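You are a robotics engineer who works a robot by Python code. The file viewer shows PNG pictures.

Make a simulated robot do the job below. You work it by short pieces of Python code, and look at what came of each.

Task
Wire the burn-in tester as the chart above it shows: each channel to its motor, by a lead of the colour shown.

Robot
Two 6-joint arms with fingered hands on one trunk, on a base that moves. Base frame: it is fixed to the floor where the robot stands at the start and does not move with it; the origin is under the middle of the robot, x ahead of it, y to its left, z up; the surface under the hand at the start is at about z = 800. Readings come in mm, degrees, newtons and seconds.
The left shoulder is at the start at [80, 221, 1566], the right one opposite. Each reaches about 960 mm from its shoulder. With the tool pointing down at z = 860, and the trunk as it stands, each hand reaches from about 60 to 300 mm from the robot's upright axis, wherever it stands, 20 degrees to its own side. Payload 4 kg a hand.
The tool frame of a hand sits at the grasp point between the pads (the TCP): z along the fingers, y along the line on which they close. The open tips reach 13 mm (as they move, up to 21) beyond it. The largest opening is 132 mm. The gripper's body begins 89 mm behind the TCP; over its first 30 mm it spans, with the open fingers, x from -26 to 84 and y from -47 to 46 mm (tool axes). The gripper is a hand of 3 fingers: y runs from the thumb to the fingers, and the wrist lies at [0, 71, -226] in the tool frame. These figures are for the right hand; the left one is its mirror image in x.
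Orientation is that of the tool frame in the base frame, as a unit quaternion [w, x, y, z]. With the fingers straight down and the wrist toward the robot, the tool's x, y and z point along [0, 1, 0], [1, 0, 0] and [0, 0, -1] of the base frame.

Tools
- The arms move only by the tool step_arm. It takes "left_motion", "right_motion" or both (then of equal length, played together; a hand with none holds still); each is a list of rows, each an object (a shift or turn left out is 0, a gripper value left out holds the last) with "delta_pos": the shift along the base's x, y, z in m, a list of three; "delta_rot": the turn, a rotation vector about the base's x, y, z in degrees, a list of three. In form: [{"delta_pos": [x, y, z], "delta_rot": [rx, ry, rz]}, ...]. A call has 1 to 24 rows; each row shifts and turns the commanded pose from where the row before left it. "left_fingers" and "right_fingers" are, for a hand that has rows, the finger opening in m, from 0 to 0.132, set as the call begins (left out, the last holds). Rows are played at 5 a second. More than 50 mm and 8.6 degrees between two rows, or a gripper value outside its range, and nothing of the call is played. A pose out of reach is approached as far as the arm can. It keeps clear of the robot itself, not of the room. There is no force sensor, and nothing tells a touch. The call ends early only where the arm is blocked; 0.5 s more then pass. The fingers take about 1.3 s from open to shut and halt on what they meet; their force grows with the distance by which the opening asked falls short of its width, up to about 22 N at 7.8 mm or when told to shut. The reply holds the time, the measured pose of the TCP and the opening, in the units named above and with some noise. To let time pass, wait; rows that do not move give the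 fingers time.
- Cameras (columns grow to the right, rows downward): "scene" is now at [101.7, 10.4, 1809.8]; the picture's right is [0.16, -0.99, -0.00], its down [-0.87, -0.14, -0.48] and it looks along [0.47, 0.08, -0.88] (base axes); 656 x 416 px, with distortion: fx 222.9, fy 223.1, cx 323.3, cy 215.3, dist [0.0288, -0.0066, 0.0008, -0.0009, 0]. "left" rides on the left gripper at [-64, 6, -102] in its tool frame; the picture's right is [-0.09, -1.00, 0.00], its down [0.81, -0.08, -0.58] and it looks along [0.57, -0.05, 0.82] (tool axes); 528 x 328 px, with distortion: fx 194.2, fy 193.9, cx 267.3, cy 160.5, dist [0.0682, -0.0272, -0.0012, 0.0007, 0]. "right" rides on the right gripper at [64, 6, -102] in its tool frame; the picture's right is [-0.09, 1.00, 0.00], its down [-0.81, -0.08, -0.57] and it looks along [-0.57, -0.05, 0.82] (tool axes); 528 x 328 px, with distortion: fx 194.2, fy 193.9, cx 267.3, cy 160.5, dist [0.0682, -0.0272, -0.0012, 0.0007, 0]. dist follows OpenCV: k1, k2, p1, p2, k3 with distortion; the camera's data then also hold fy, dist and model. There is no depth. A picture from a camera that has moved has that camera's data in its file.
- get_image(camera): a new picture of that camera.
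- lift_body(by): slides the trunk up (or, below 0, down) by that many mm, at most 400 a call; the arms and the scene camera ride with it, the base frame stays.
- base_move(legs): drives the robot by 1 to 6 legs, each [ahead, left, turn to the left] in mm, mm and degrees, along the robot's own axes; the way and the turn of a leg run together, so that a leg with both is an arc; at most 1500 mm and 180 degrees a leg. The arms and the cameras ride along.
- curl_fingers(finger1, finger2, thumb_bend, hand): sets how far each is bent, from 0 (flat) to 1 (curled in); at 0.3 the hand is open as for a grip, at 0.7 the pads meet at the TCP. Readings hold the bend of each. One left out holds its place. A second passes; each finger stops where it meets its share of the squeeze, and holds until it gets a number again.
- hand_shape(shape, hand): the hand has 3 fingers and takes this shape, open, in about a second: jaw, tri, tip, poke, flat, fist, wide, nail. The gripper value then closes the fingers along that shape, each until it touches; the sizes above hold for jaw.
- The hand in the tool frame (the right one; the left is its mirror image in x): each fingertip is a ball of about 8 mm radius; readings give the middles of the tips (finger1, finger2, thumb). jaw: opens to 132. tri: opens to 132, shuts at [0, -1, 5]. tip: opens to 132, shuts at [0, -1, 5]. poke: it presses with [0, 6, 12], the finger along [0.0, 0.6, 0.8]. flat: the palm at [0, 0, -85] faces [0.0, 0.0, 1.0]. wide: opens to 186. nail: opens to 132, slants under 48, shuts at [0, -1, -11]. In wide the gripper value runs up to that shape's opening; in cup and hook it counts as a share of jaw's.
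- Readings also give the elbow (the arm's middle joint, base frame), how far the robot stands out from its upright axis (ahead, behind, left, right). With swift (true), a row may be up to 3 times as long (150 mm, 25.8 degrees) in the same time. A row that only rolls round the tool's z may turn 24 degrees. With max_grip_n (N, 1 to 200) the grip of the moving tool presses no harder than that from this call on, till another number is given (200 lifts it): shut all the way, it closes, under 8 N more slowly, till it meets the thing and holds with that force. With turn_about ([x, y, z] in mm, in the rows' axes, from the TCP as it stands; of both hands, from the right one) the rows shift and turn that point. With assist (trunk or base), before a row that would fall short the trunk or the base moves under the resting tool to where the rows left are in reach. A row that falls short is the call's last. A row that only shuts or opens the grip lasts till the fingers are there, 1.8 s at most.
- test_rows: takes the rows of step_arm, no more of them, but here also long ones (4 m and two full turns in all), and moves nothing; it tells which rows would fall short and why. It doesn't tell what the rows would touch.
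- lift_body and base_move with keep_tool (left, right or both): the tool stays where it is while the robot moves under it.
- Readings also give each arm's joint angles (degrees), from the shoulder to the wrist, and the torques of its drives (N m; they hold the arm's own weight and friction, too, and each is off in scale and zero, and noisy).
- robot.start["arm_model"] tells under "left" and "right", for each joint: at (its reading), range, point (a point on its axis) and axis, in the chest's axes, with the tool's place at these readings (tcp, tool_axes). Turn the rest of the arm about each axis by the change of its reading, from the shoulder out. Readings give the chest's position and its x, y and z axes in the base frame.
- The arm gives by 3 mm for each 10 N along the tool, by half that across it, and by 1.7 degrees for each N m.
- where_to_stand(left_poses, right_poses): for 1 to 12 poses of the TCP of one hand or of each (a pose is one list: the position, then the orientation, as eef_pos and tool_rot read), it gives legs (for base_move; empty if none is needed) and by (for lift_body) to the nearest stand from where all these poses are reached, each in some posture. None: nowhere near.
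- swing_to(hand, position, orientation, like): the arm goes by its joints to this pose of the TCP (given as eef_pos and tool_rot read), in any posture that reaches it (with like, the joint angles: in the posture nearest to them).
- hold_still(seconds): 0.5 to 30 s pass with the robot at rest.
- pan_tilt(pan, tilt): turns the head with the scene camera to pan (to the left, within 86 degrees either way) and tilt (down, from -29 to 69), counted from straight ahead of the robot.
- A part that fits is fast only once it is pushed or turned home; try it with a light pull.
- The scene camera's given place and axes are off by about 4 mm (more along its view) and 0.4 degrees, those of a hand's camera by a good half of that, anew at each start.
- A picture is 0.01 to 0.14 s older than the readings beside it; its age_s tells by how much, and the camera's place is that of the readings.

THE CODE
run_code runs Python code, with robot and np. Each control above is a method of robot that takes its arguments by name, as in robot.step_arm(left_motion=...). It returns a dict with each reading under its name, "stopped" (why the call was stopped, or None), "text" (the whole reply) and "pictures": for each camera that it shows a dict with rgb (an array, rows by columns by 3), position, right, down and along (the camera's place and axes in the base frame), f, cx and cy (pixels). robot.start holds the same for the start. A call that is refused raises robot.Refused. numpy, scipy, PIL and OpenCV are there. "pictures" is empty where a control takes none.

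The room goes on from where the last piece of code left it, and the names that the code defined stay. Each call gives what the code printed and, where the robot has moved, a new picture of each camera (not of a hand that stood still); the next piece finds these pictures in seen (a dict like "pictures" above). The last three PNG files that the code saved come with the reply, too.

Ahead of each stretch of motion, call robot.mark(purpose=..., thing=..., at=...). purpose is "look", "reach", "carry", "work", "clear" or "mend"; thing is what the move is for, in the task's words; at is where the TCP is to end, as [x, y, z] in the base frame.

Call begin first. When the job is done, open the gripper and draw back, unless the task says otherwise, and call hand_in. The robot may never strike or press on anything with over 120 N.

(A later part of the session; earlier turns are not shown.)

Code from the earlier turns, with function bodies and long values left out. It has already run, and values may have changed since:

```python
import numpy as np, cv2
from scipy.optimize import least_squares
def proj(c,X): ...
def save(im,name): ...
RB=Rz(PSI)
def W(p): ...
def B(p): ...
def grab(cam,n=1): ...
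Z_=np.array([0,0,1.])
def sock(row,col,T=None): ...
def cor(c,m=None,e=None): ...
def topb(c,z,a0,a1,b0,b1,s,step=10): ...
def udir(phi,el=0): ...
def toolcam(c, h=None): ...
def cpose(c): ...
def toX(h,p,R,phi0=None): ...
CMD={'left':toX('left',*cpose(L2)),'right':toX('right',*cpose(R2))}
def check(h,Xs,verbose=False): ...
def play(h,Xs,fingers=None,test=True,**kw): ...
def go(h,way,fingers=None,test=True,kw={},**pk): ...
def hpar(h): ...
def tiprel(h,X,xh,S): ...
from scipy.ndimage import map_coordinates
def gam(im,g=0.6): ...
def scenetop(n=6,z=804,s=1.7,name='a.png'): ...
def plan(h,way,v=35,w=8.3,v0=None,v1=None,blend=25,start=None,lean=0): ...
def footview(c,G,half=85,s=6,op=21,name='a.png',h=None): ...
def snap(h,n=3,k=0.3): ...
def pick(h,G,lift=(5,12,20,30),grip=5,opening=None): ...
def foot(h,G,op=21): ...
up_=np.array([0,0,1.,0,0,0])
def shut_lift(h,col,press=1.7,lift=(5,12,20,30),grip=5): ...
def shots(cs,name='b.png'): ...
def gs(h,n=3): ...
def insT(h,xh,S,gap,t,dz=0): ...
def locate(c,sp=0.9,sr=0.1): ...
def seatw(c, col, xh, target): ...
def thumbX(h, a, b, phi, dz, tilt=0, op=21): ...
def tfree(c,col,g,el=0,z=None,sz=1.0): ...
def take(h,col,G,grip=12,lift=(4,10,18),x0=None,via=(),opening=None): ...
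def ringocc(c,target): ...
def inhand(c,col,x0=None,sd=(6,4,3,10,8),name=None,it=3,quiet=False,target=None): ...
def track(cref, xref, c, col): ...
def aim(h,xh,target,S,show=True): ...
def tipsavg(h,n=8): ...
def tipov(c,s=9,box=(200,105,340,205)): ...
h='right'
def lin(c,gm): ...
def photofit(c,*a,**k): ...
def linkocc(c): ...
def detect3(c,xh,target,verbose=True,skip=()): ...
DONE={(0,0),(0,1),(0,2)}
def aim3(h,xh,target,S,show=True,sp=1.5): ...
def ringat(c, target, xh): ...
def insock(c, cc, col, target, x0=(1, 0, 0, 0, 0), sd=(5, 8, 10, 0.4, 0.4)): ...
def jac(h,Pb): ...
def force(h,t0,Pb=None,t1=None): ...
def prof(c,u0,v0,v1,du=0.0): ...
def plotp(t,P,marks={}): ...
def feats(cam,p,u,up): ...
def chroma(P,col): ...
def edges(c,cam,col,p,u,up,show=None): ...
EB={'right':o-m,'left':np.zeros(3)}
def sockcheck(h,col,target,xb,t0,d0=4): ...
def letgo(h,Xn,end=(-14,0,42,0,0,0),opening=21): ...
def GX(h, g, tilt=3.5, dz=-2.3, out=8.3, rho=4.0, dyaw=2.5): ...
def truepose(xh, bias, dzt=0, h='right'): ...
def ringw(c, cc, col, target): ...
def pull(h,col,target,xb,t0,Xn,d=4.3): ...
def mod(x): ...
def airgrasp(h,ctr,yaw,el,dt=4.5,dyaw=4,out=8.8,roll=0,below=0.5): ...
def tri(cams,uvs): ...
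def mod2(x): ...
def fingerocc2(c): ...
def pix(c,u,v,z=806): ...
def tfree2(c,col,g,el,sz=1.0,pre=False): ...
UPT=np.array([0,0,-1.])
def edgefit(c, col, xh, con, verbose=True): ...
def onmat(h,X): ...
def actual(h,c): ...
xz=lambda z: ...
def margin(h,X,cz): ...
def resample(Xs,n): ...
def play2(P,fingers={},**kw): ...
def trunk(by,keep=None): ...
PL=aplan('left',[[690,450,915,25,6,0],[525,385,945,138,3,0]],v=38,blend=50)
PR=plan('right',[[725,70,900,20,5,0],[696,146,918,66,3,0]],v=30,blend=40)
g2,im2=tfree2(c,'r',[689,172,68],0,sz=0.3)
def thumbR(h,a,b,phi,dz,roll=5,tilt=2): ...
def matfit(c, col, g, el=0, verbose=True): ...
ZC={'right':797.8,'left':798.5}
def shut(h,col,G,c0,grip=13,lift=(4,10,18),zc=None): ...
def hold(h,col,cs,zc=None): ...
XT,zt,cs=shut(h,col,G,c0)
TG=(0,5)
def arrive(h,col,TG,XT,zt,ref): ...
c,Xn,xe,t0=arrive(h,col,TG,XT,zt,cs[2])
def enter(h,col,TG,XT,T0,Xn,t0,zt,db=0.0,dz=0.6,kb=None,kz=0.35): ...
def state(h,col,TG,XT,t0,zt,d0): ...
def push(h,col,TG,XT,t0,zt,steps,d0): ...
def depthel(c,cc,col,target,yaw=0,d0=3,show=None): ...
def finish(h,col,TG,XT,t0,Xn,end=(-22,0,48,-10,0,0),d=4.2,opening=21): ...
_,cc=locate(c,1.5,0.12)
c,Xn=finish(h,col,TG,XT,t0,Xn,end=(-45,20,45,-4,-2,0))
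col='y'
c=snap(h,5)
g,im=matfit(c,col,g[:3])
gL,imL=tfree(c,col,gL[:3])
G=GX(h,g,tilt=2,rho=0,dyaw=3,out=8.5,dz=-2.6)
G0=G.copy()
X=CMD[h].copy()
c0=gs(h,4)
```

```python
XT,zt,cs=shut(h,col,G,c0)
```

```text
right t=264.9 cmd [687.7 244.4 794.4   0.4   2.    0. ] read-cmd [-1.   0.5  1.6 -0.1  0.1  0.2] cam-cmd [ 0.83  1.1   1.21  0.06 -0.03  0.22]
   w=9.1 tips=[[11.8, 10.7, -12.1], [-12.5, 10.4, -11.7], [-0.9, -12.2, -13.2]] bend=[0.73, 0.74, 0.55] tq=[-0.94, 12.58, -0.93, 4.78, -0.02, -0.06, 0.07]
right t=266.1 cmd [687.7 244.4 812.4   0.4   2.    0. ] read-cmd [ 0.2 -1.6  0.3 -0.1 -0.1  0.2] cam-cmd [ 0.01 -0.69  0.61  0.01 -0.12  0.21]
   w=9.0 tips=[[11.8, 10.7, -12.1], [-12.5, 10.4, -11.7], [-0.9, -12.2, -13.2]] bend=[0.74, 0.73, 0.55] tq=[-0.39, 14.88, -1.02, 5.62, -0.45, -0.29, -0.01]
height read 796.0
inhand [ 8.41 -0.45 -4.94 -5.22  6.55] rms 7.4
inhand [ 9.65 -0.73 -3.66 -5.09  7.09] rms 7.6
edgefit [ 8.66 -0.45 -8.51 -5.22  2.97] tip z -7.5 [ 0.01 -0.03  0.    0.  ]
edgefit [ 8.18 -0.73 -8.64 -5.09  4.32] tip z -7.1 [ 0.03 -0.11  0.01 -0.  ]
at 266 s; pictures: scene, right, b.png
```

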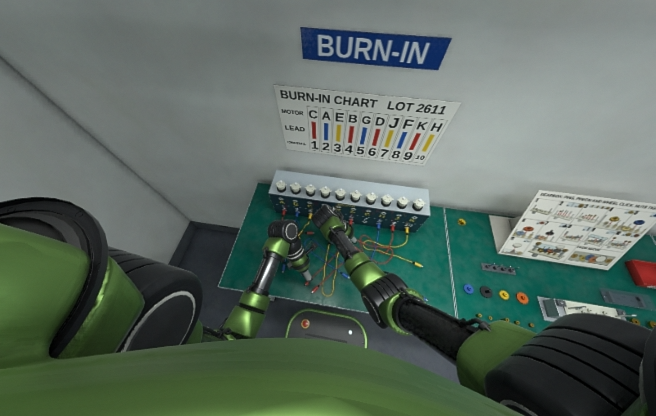

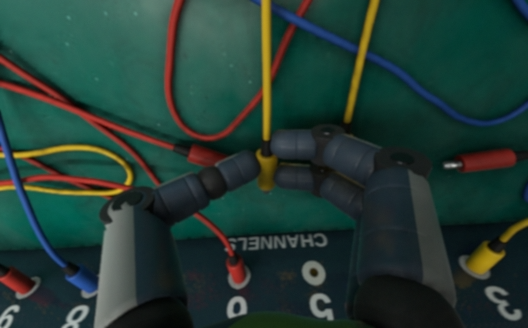

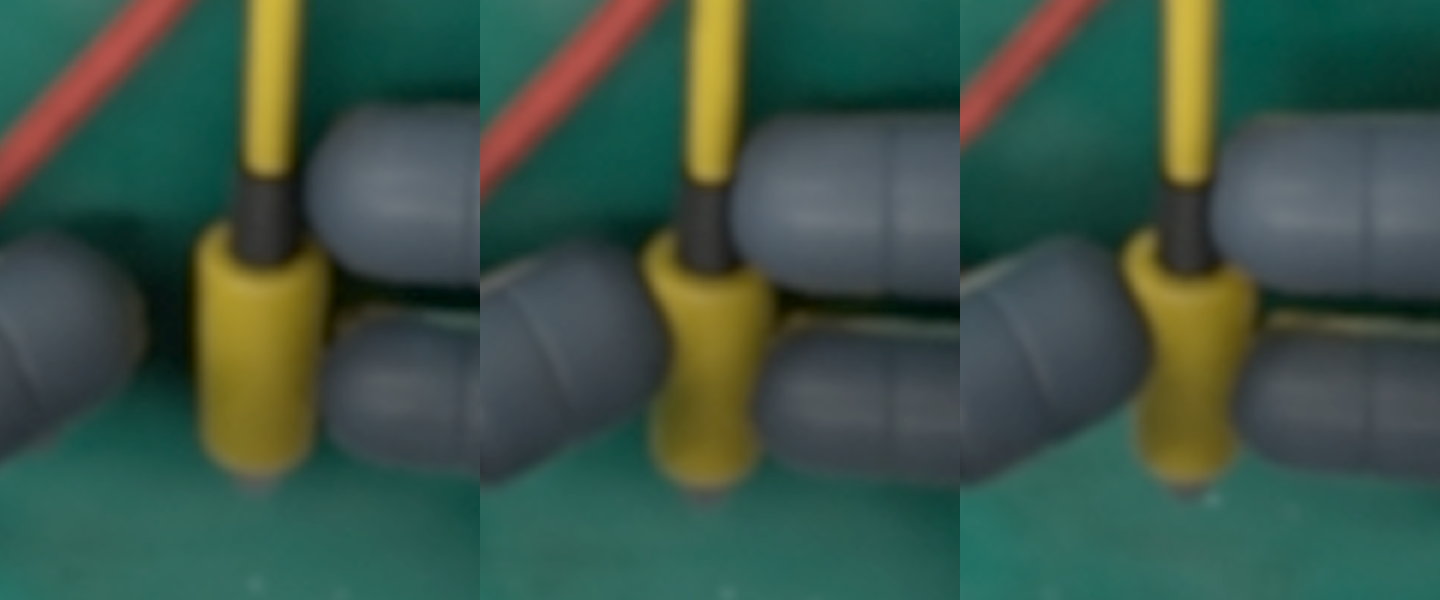

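```python
TG=(0,6); S=B(sock(*TG)); T0=max(4.8,round(XT[4]+0.4,1))
F=insT(h,XT,S,5,T0,0.4); print(F)
robot.mark(purpose='carry',thing='yellow plug to channel 7',at=W(F[:3]).round().tolist())
go(h,[[692,241,838,-2,5,0],[712,200,862,-14,9,0],[736,158,852,-6,7,0],[748,151,833,F[3],T0,0],F],v=20,blend=20,v0=9,v1=6)
c,Xn,xe,t0=arrive(h,col,TG,XT,zt,cs[2])
```

```text
[760.83 149.5  830.46   5.19   4.8    0.  ]
right t=268.7 cmd [760.8 149.5 830.5   5.2   4.8   0. ] read-cmd [ 0.5 -0.9  0.2  0.2 -0.4 -0.3] cam-cmd [-0.28 -0.38  0.53  0.26 -0.36 -0.29]
   w=9.0 tips=[[11.8, 10.7, -12.1], [-12.5, 10.4, -11.7], [-0.9, -12.2, -13.2]] bend=[0.74, 0.73, 0.55] tq=[-0.38, 14.67, -0.9, 6.15, -0.62, -0.01, 0.13]
rings [(0, 5), (0, 7)] actual-cmd [-1.43  0.11  1.09  0.26 -0.36 -0.25] tip [-6.38  0.28  1.32] [0.37 0.12]
edgefit [ 8.06 -0.39 -8.54 -5.09  5.16] tip z -6.7 [ 0.02 -0.08  0.01 -0.  ]
at 269 s; pictures: scene, right, b.png, a.png
```

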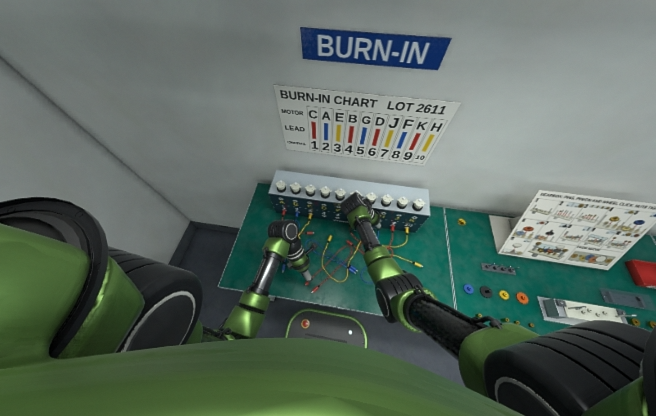

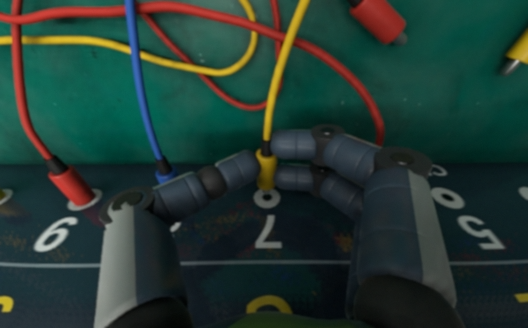

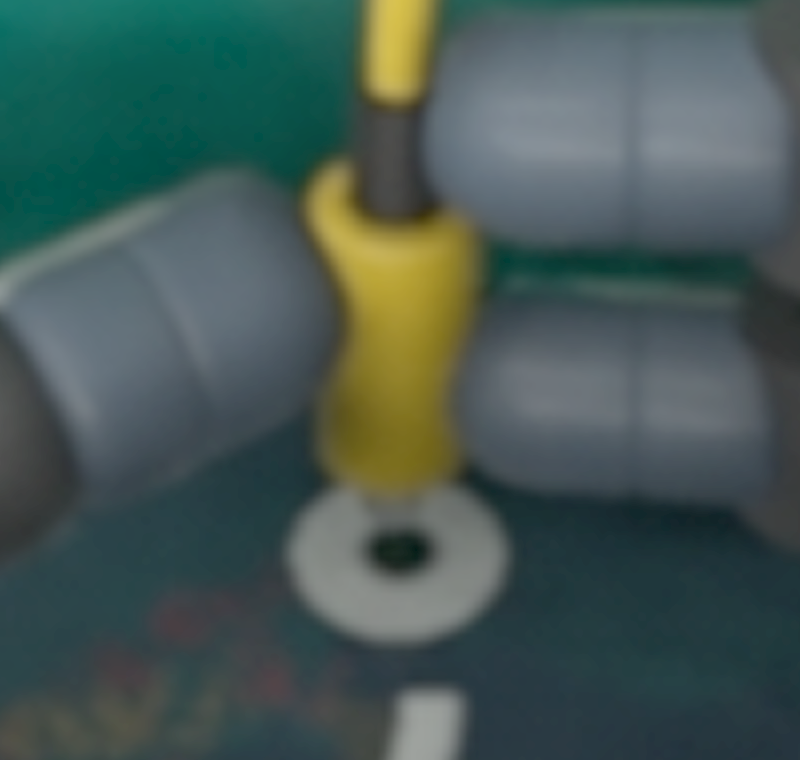

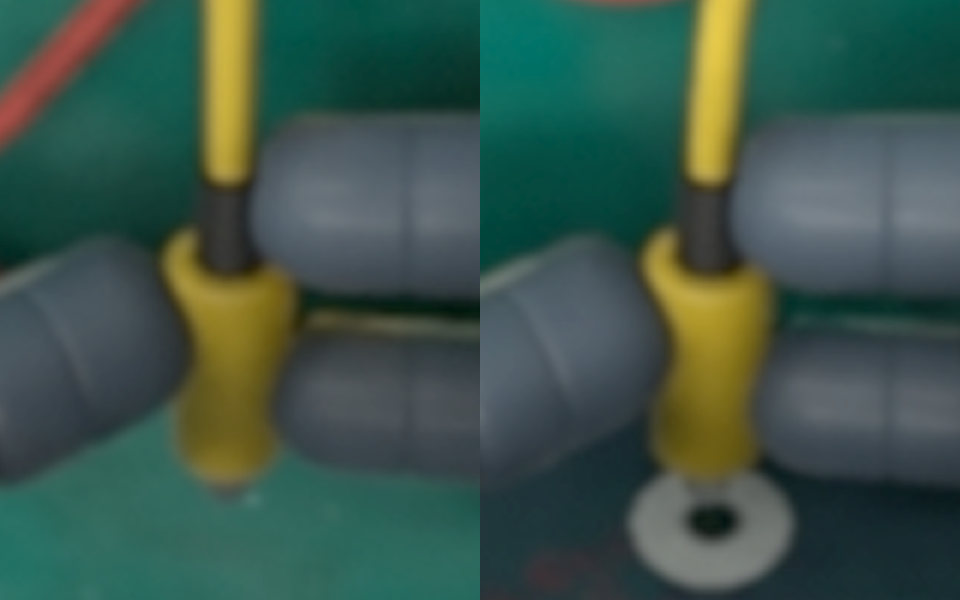

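```python
def rowmid(c,col,u,v,half):
    t=np.arange(u-half,u+half,0.1)
    P=np.mean([[map_coordinates(c['rgb'][...,k].astype(float),[v+o+0*t,t],order=3) for k in range(3)] for o in (-0.7,0,0.7)],0).T
    ch=chroma(P,col)/(P.max(1)+25); i=len(t)//2; hi=np.median(ch[i-12:i+12]); lo=max(min(ch[:15].mean(),ch[-15:].mean()),-0.1); lev=lo+(hi-lo)*0.55
    a=i
    while a>0 and ch[a]>lev: a-=1
    b=i
    while b<len(t)-1 and ch[b]>lev: b+=1
    return (t[a]+t[b])/2,t[b]-t[a]
def latfit(c,col,x):
    h=c['name']; tc=toolcam(c); x=np.array(x,float)
    def pts(x):
        p,u=hpar(h)(x); n=UPT-u*(UPT@u); n/=np.linalg.norm(n); return proj(tc,p-u*24.5+n*1.5),proj(tc,p+u*12.5+n*2.5)
    a,b=pts(x); m1,w1=rowmid(c,col,a[0],a[1]-1.5,10); m2,w2=rowmid(c,col,b[0],b[1],15)
    def full(v): y=x.copy(); y[1],y[3]=v; return y
    f=least_squares(lambda v:[pts(full(v))[0][0]-m1,pts(full(v))[1][0]-m2],x[[1,3]]); y=full(f.x)
    print('latfit',y,'widths %.1f %.1f'%(w1,w2)); return y
XL=latfit(cs[2],col,XT); XL2=latfit(c,col,XT); print(tiprel(h,Xn,XL2,S))
XT=(XL+XL2)/2
c,Xn,x=enter(h,col,TG,XT,T0,Xn,t0,zt,db=0.0,dz=0.6)
```

```text
latfit [ 8.18 -0.91 -8.64 -5.51  4.32] widths 9.1 13.7
latfit [ 8.18 -0.91 -8.64 -5.82  4.32] widths 9.0 15.9
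(array([-6.33, -0.5 ,  1.32]), array([-0.35,  0.12]))
right t=270.1 cmd [768.8 150.4 831.    5.8   4.8   0. ] read-cmd [-0.6 -1.4 -1.4 -0.3  0.2  0.3] cam-cmd [-0.13 -2.32 -2.01 -0.27  0.08  0.13]
   w=9.0 tips=[[11.8, 10.7, -12.1], [-12.5, 10.4, -11.7], [-1.1, -11.0, -14.1]] bend=[0.74, 0.73, 0.55] tq=[0.45, 16.4, -0.9, 6.65, -1.0, 0.44, 0.38]
rings [(0, 5), (0, 7)] actual [767.8 149.9 830.5   5.4   4.9   0.2] -cmd [-1.  -0.6 -0.5 -0.3  0.1  0.2]
force by hand [ 2.9 -0.7 -0.4] resid [-0.08 -0.39  0.09 -0.01  0.    0.  ]
edges: depth 1.7 el -0.1 resid [ 0.02 -0.05  0.  ] front only 1.7
tip [ 2.03 -0.28  0.43] [-0.21  0.53]
edgefit [ 7.73 -0.91 -8.6  -5.66  4.93] tip z -6.8 [ 0.02 -0.08  0.01 -0.  ]
at 270 s; pictures: scene, right, b.png
```

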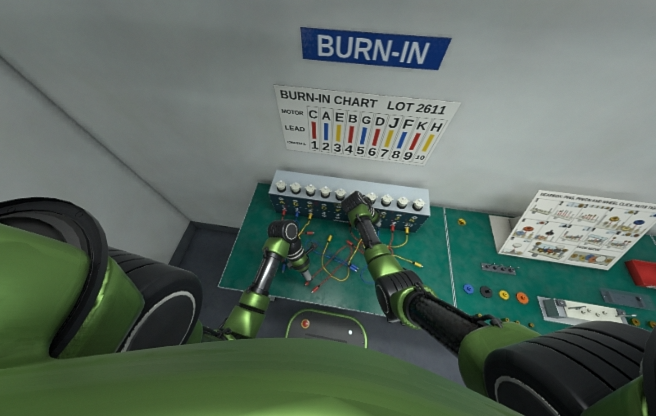

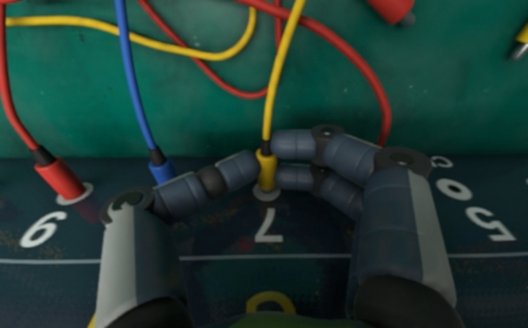

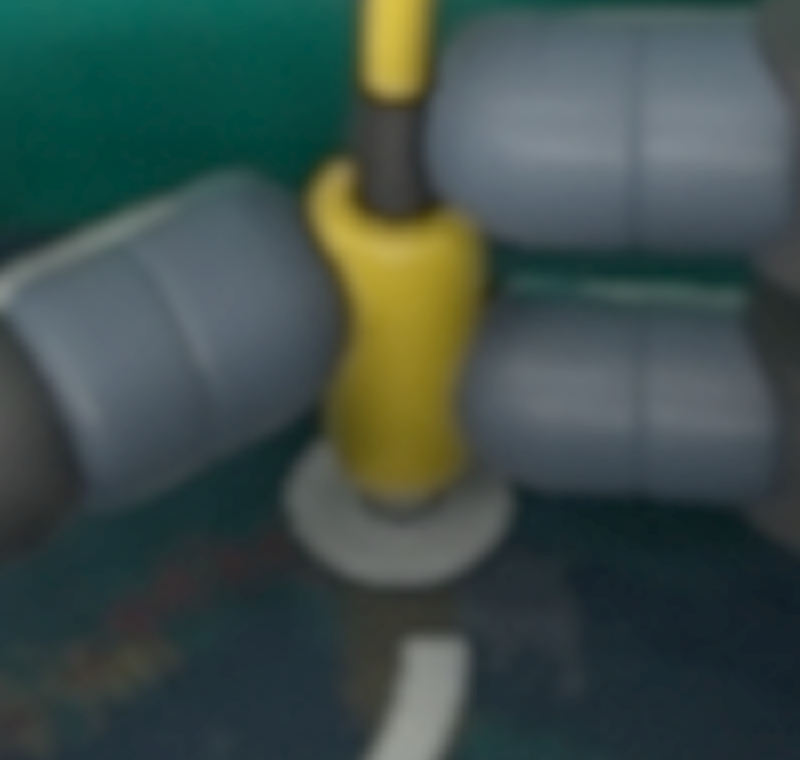

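```python
c,Xn,x=push(h,col,TG,XT,t0,zt,[(2,0.6,0.4),(4,0.8,0.6),(6,0.8,0.6)],5)
```

```text
right t=271.0 cmd [774.8 151.2 831.6   5.8   4.8   0. ] read-cmd [-2.5 -1.  -1.4 -0.3  0.   0.1] cam-cmd [-2.67  0.23 -0.74 -0.49 -0.02  0.21]
   w=9.0 tips=[[11.8, 10.7, -12.1], [-12.5, 10.4, -11.7], [-1.1, -11.0, -14.1]] bend=[0.74, 0.73, 0.55] tq=[0.52, 19.99, -0.93, 7.86, -1.19, 1.54, 0.83]
rings [(0, 5), (0, 7)] actual [771.  150.4 830.6   5.3   4.8   0.2] -cmd [-3.8 -0.8 -1.  -0.5 -0.   0.2]
force by hand [ 8.2  0.5 -1.2] resid [-0.1  -0.93  0.27 -0.04  0.04 -0.03]
edges: depth 4.5 el 0.5 resid [ 0.04 -0.13  0.01] front only 4.4
tip [5.22 0.19 0.51] [-0.38  0.4 ]
edgefit [ 7.01 -0.91 -8.68 -5.66  4.74] tip z -7.0 [ 0.04 -0.13  0.01 -0.  ]
at 271 s; pictures: scene, right, b.png
```

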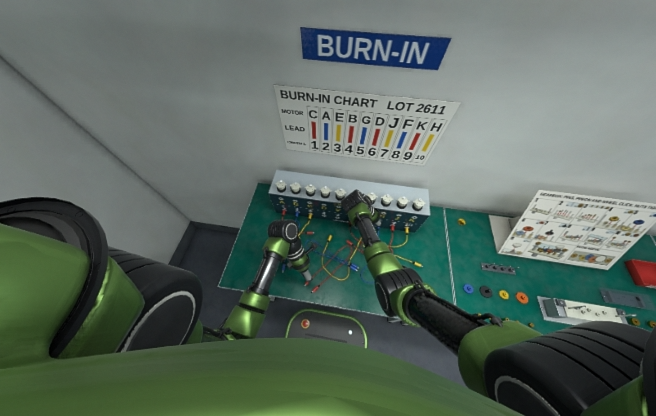

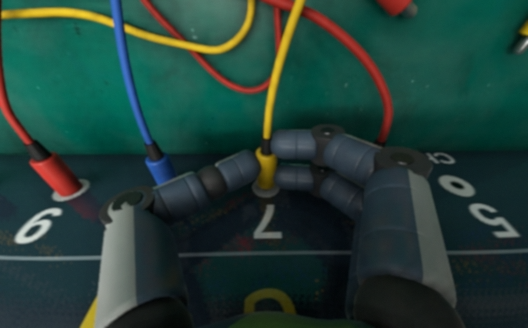

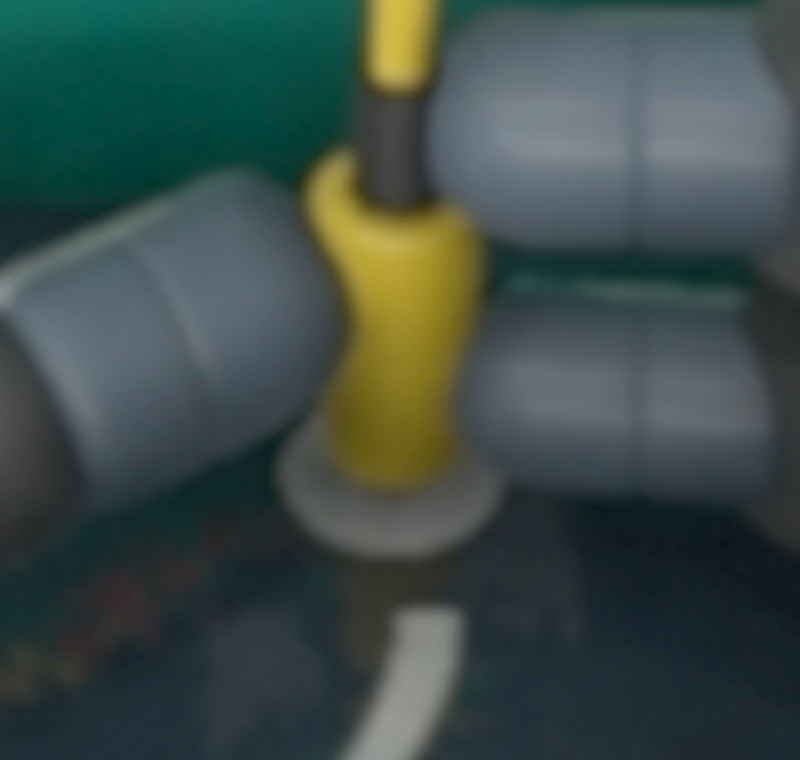

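```python
c,Xn,x=push(h,col,TG,XT,t0,zt,[(1,0,0.3),(3,0,0.3),(5,0.2,0.5)],8); seatw(c,col,XT+[-1.5,0,0,0,0],TG)
```

```text
right t=272.0 cmd [779.8 151.4 832.1   5.8   4.8   0. ] read-cmd [-3.3 -1.9 -2.3 -0.3  0.   0.1] cam-cmd [-2.84 -2.14 -2.19 -0.42  0.03  0.26]
   w=9.1 tips=[[11.8, 10.7, -12.1], [-12.5, 10.4, -11.7], [-1.1, -11.0, -14.1]] bend=[0.74, 0.74, 0.55] tq=[0.28, 21.05, -0.81, 8.5, -1.3, 1.76, 0.93]
rings [(0, 5), (0, 7)] actual [777.1 151.5 829.4   5.4   4.8   0.2] -cmd [-2.7  0.  -2.7 -0.3  0.   0.2]
force by hand [ 9.   0.9 -0.2] resid [ 0.05 -0.82  0.32 -0.02  0.04 -0.04]
edges: depth 8.5 el 0.4 resid [ 0.02 -0.06  0.  ] front only 8.5
tip [11.31  1.31 -0.63] [-0.23  0.46]
edgefit [ 6.21 -0.91 -8.81 -5.66  4.16] tip z -7.3 [ 0.03 -0.12  0.01 -0.  ]
ring shows 3.72 mm
at 272 s; pictures: scene, right, b.png
```

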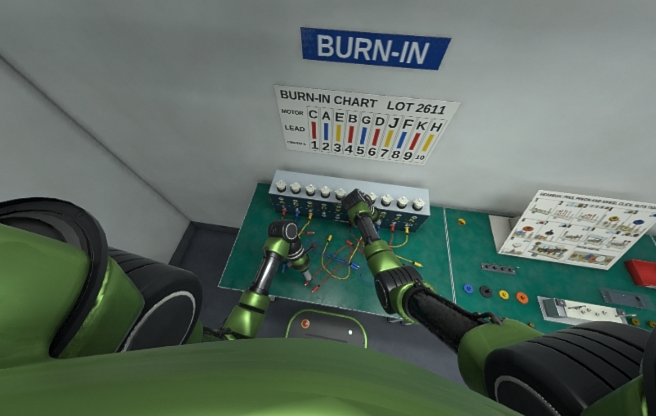

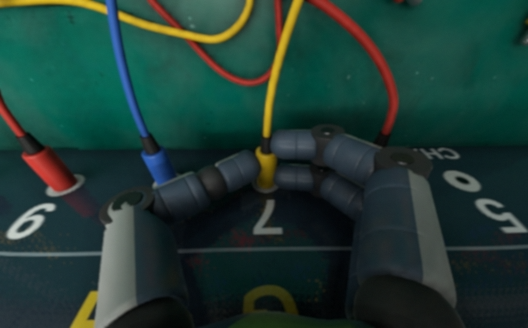

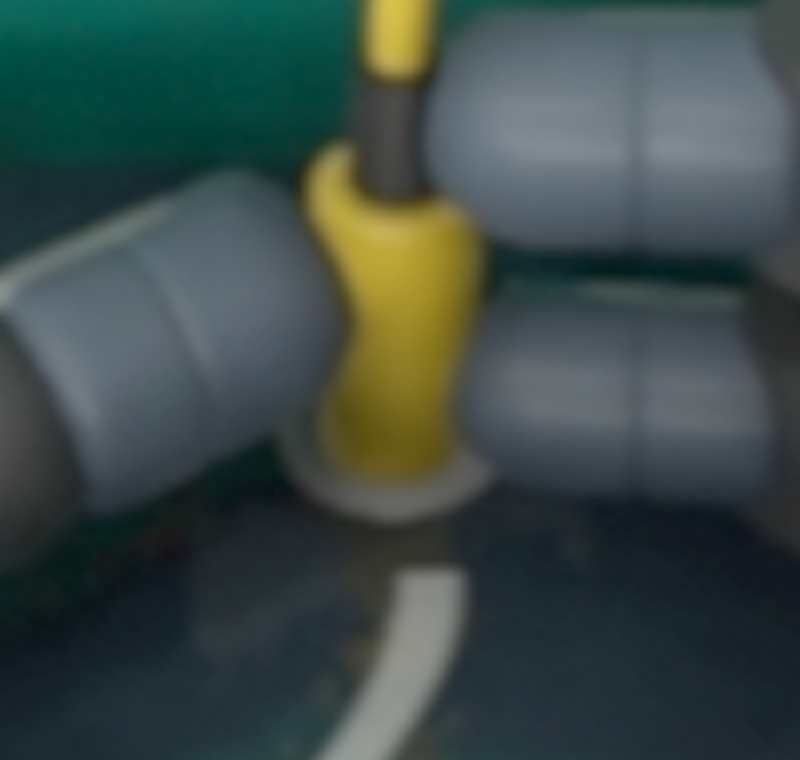

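```python
Xn=np.r_[776.0,150.5,830.4,Xn[3:]]
c,Xn=finish(h,col,TG,XT,t0,Xn,end=(-40,40,48,-6,0,0),d=3.9)
save(gam(topb(cor(c),805,620,790,110,330,5,step=20),0.8),'b.png')
```

```text
right t=272.8 cmd [772.1 150.5 829.6   5.8   4.8   0. ] read-cmd [ 3.4 -1.3 -1.6 -0.3  0.4  0.4] cam-cmd [ 3.35 -1.29 -0.3  -0.38  0.25  0.23]
   w=9.1 tips=[[11.8, 10.7, -12.1], [-12.5, 10.4, -11.7], [-1.1, -11.0, -14.1]] bend=[0.74, 0.74, 0.55] tq=[-1.26, 12.35, -0.74, 5.36, -0.13, -0.62, -0.23]
rings [(0, 5), (0, 7)] actual [774.9 150.4 829.9   5.3   5.1   0.4] -cmd [ 2.8 -0.1  0.3 -0.5  0.3  0.4]
force by hand [-3.9  0.8  0.3] resid [-0.01  0.34 -0.13  0.01 -0.02  0.03]
edges: depth 7.9 el 0.8 resid [ 0.03 -0.09  0.01] front only 7.8
right t=274.5 cmd [734.4 190.5 877.9  -0.2   4.8   0. ] read-cmd [ 1.  -0.4 -0.6  0.2  0.2  0.2] cam-cmd [-0.05  0.19 -0.22  0.2   0.06  0.19]
   w=21.5 tips=[[11.8, 19.6, -11.1], [-12.2, 18.9, -11.1], [-0.1, -20.4, -12.1]] bend=[0.69, 0.69, 0.48] tq=[-1.21, 14.13, -0.95, 6.58, -0.35, -0.16, 0.07]
done [(0, 0), (0, 1), (0, 2), (0, 5), (0, 6), (0, 7), (0, 8), (0, 9)]
at 275 s; pictures: scene, right, a.png, b.png
```

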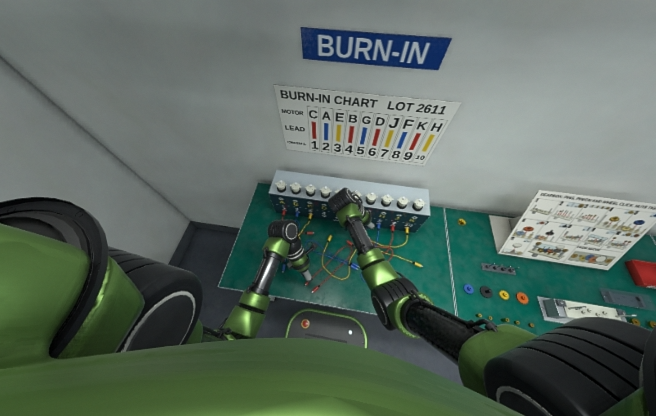

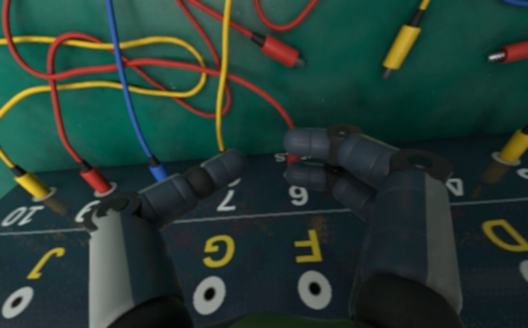

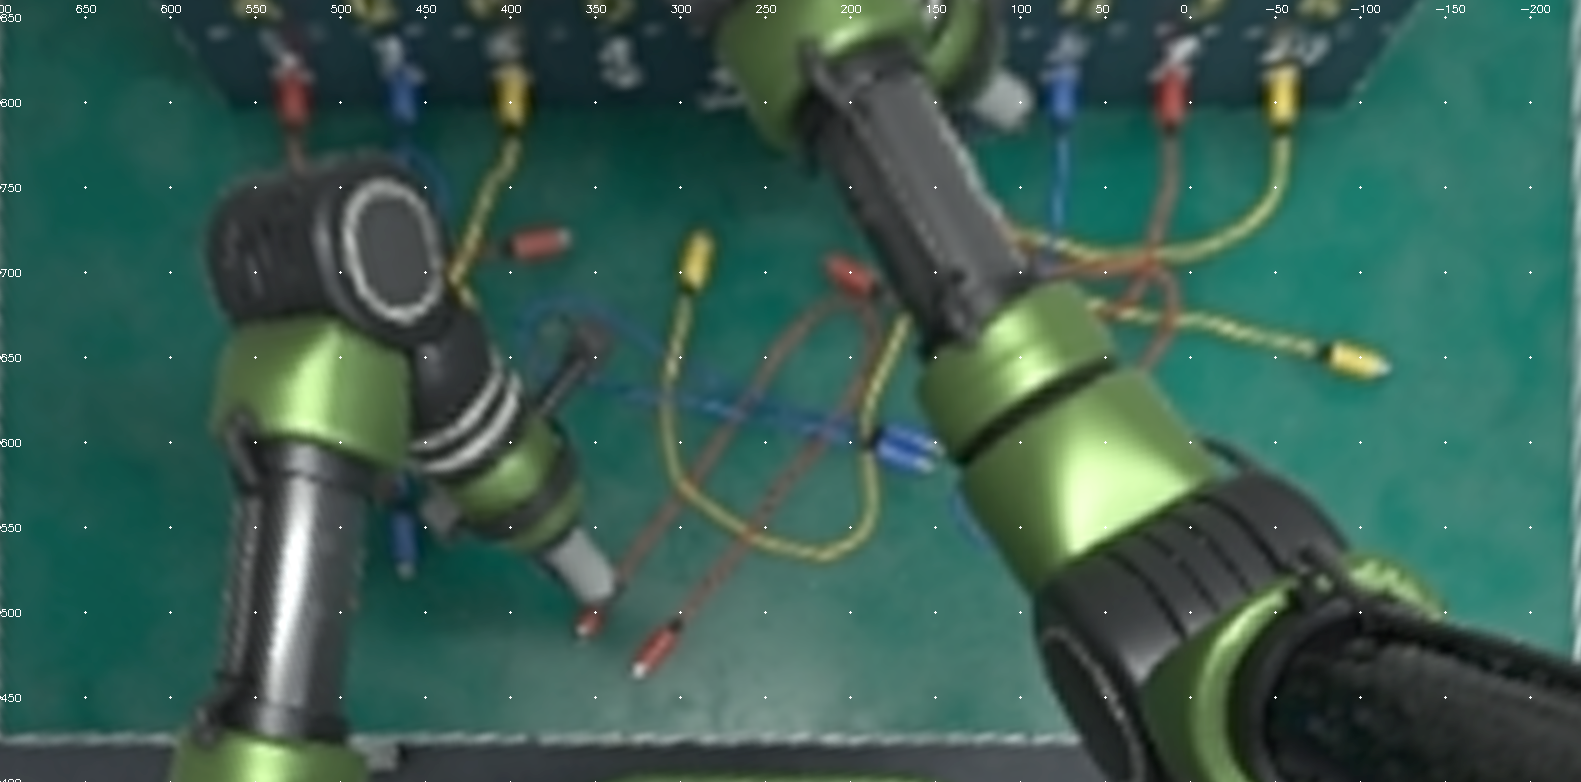

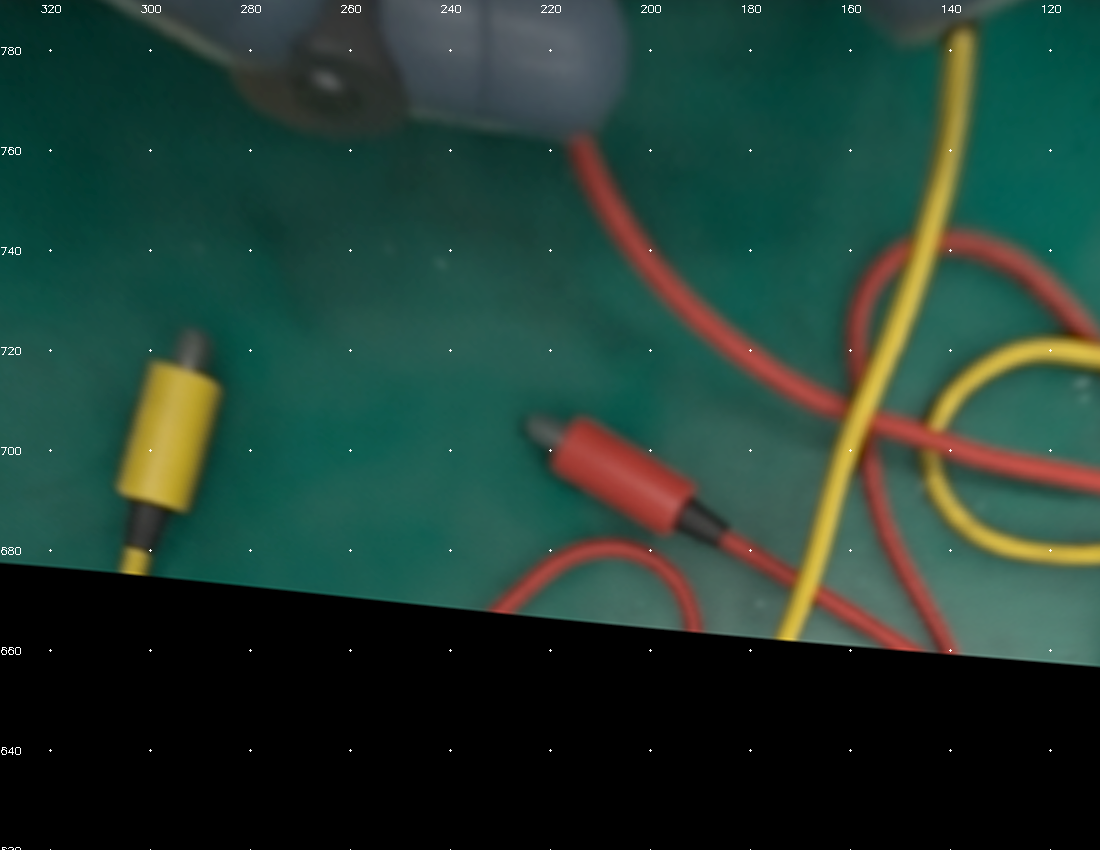

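```python
EB['left']=EB['right'].copy(); ZC['left']=799.4
def actual(h,c):
    X=toX(h,*cpose(c),CMD[h][3]); X[2]+=0.4 if h=='right' else 0.7; return X
h='left'; col='r'; cl=snap(h,4)
g,im=tfree(cl,col,[474,318,142]); g2,im2=tfree(cl,col,[497,352,148]); save(np.hstack([im,im2]),'b.png')
G=GX(h,g,tilt=3,rho=0,dyaw=3,out=8.5,dz=-2.6); print(G)
n_=udir(g[2]-90); print('twin at',((g2[:2]-g[:2])@n_[:2]).round(1),((g2[:2]-g[:2])@udir(g[2])[:2]).round(1))
PL=plan(h,[G+up_*40+np.r_[n_*6,0,0,0],G+up_*22],v=22); print(check(h,PL))
PR=plan('right',[[705,120,900,0,5,0],[680,30,905,-5,5,0]],v=30); print(check('right',PR))
robot.mark(purpose='reach',thing='red plug that lies over the yellow lead',at=W(G[:3]).round().tolist())
play2({'left':PL,'right':PR},{'left':17})
c=snap(h,5); g,im=matfit(c,col,g[:3]); save(gam(im,0.7),'b.png'); scenetop(name='c.png')
G=GX(h,g,tilt=3,rho=0,dyaw=3,out=8.5,dz=-2.6); print(G); footview(c,G,half=70,s=7,op=17)
```

```text
left t=274.5 cmd [523.7 385.2 872.2 138.3   3.1  -0.1] read-cmd [ 0.2  0.1  0.   0.1 -0.1 -0. ] cam-cmd [ 0.39  0.72 -1.24  0.17 -0.04 -0.08]
   w=21.4 tips=[[-12.9, 19.5, -10.7], [11.8, 19.2, -10.8], [0.1, -19.7, -11.8]] bend=[0.69, 0.69, 0.48] tq=[-1.3, 2.5, -0.12, 4.85, 0.77, -0.19, -0.15]
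on mat [474.37 317.11 138.29   4.37  -0.76] z 805.6 rms 9.7
on mat [498.04 351.84 144.63   6.58   0.17] z 806.9 rms 7.9
Traceback (most recent call last):
  File "code177", line 5, in <module>
    g,im=tfree(cl,col,[474,318,142]); g2,im2=tfree(cl,col,[497,352,148]); save(np.hstack([im,im2]),'b.png')
                                                                               ~~~~~~~~~^^^^^^^^^^
ValueError: all the input array dimensions except for the concatenation axis must match exactly, but along dimension 0, the array at index 0 has size 575 and the array at index 1 has size 576
at 275 s; pictures: none, as the robot has not moved
```

```python
import inspect
c=scenetop()
```

```text
at 275 s; pictures: a.png
```

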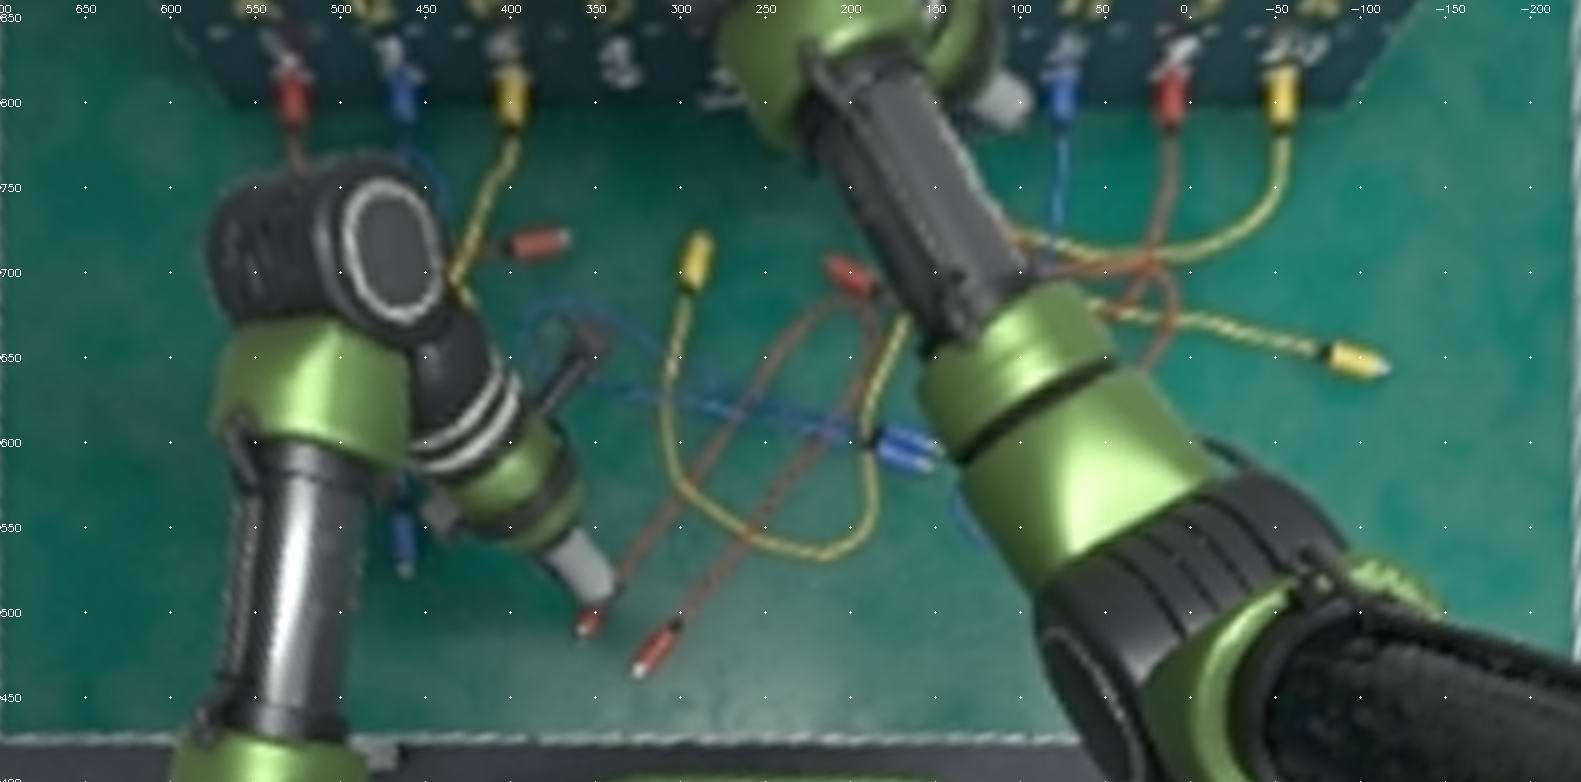

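```python
cl=gs('left',8); cr=gs('right',8)
save(gam(topb(cor(cl),803,440,760,100,440,4,step=20),0.7),'a.png')
save(gam(topb(cor(cr),803,480,780,60,400,4,step=20),0.7),'b.png')
```

```text
left t=274.5 cmd [523.8 385.3 871.9 138.4   3.   -0.1] read-cmd [ 0.1 -0.1  0.3 -0.  -0.1  0. ] cam-cmd [ 0.29  0.55 -0.96  0.06 -0.   -0.03]
   w=21.4 tips=[[-12.9, 19.5, -10.7], [11.8, 19.2, -10.8], [0.1, -19.7, -11.8]] bend=[0.69, 0.69, 0.48] tq=[-1.3, 2.5, -0.12, 4.85, 0.77, -0.19, -0.15]
right t=274.5 cmd [734.5 190.5 877.8  -0.1   4.9   0.1] read-cmd [ 1.  -0.4 -0.5  0.1  0.1  0. ] cam-cmd [-0.12  0.18 -0.13  0.05  0.    0.06]
   w=21.5 tips=[[11.8, 19.6, -11.1], [-12.2, 18.9, -11.1], [-0.1, -20.4, -12.1]] bend=[0.69, 0.69, 0.48] tq=[-1.21, 14.13, -0.95, 6.58, -0.35, -0.16, 0.07]
at 275 s; pictures: a.png, b.png
```

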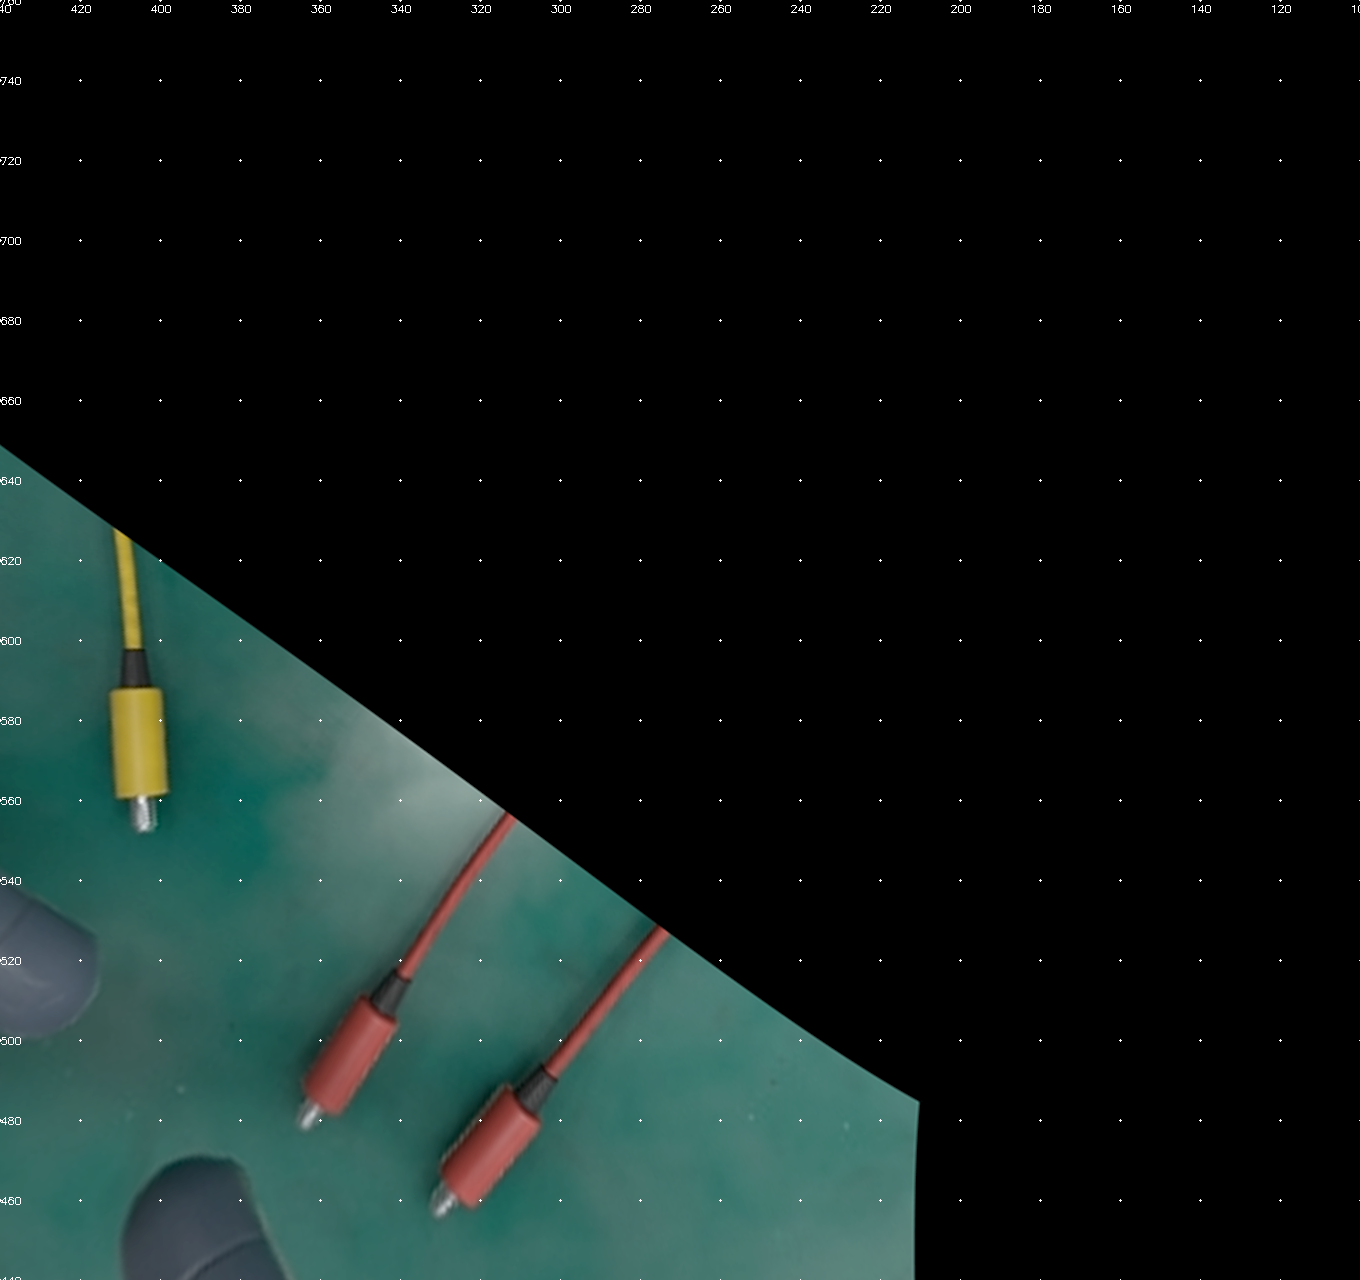

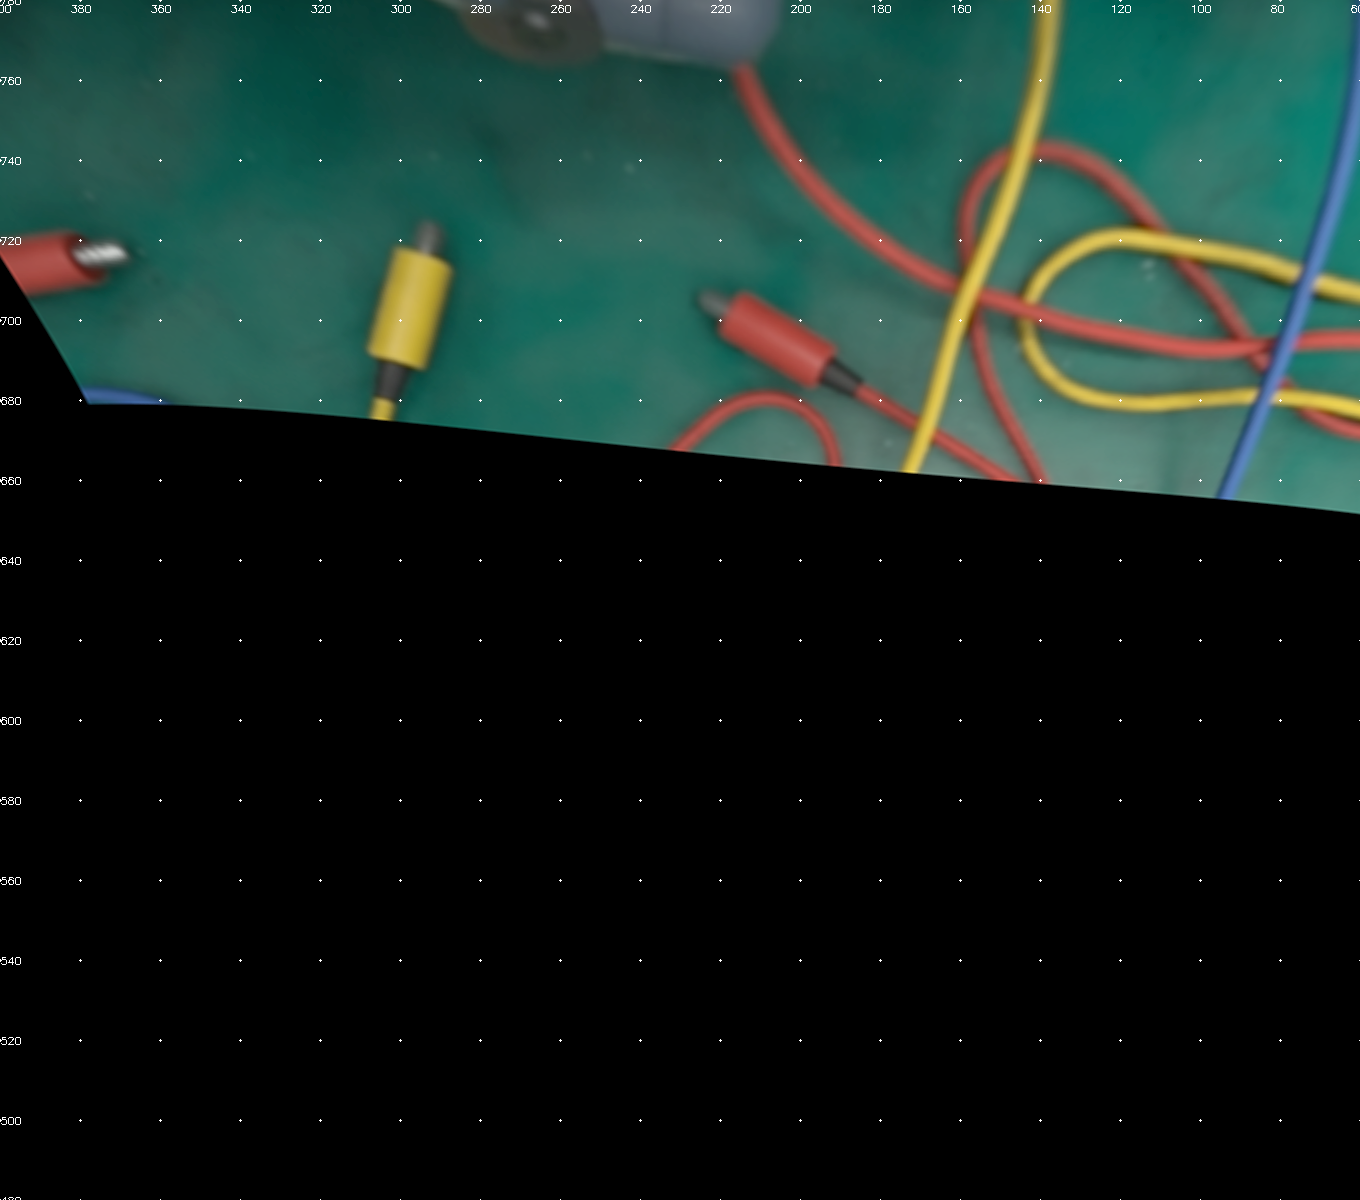

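```python
c=grab('scene',30)
save(gam(topb(cor(c),803,500,730,130,400,5,step=20),0.7),'a.png')
```

```text
at 275 s; pictures: a.png
```

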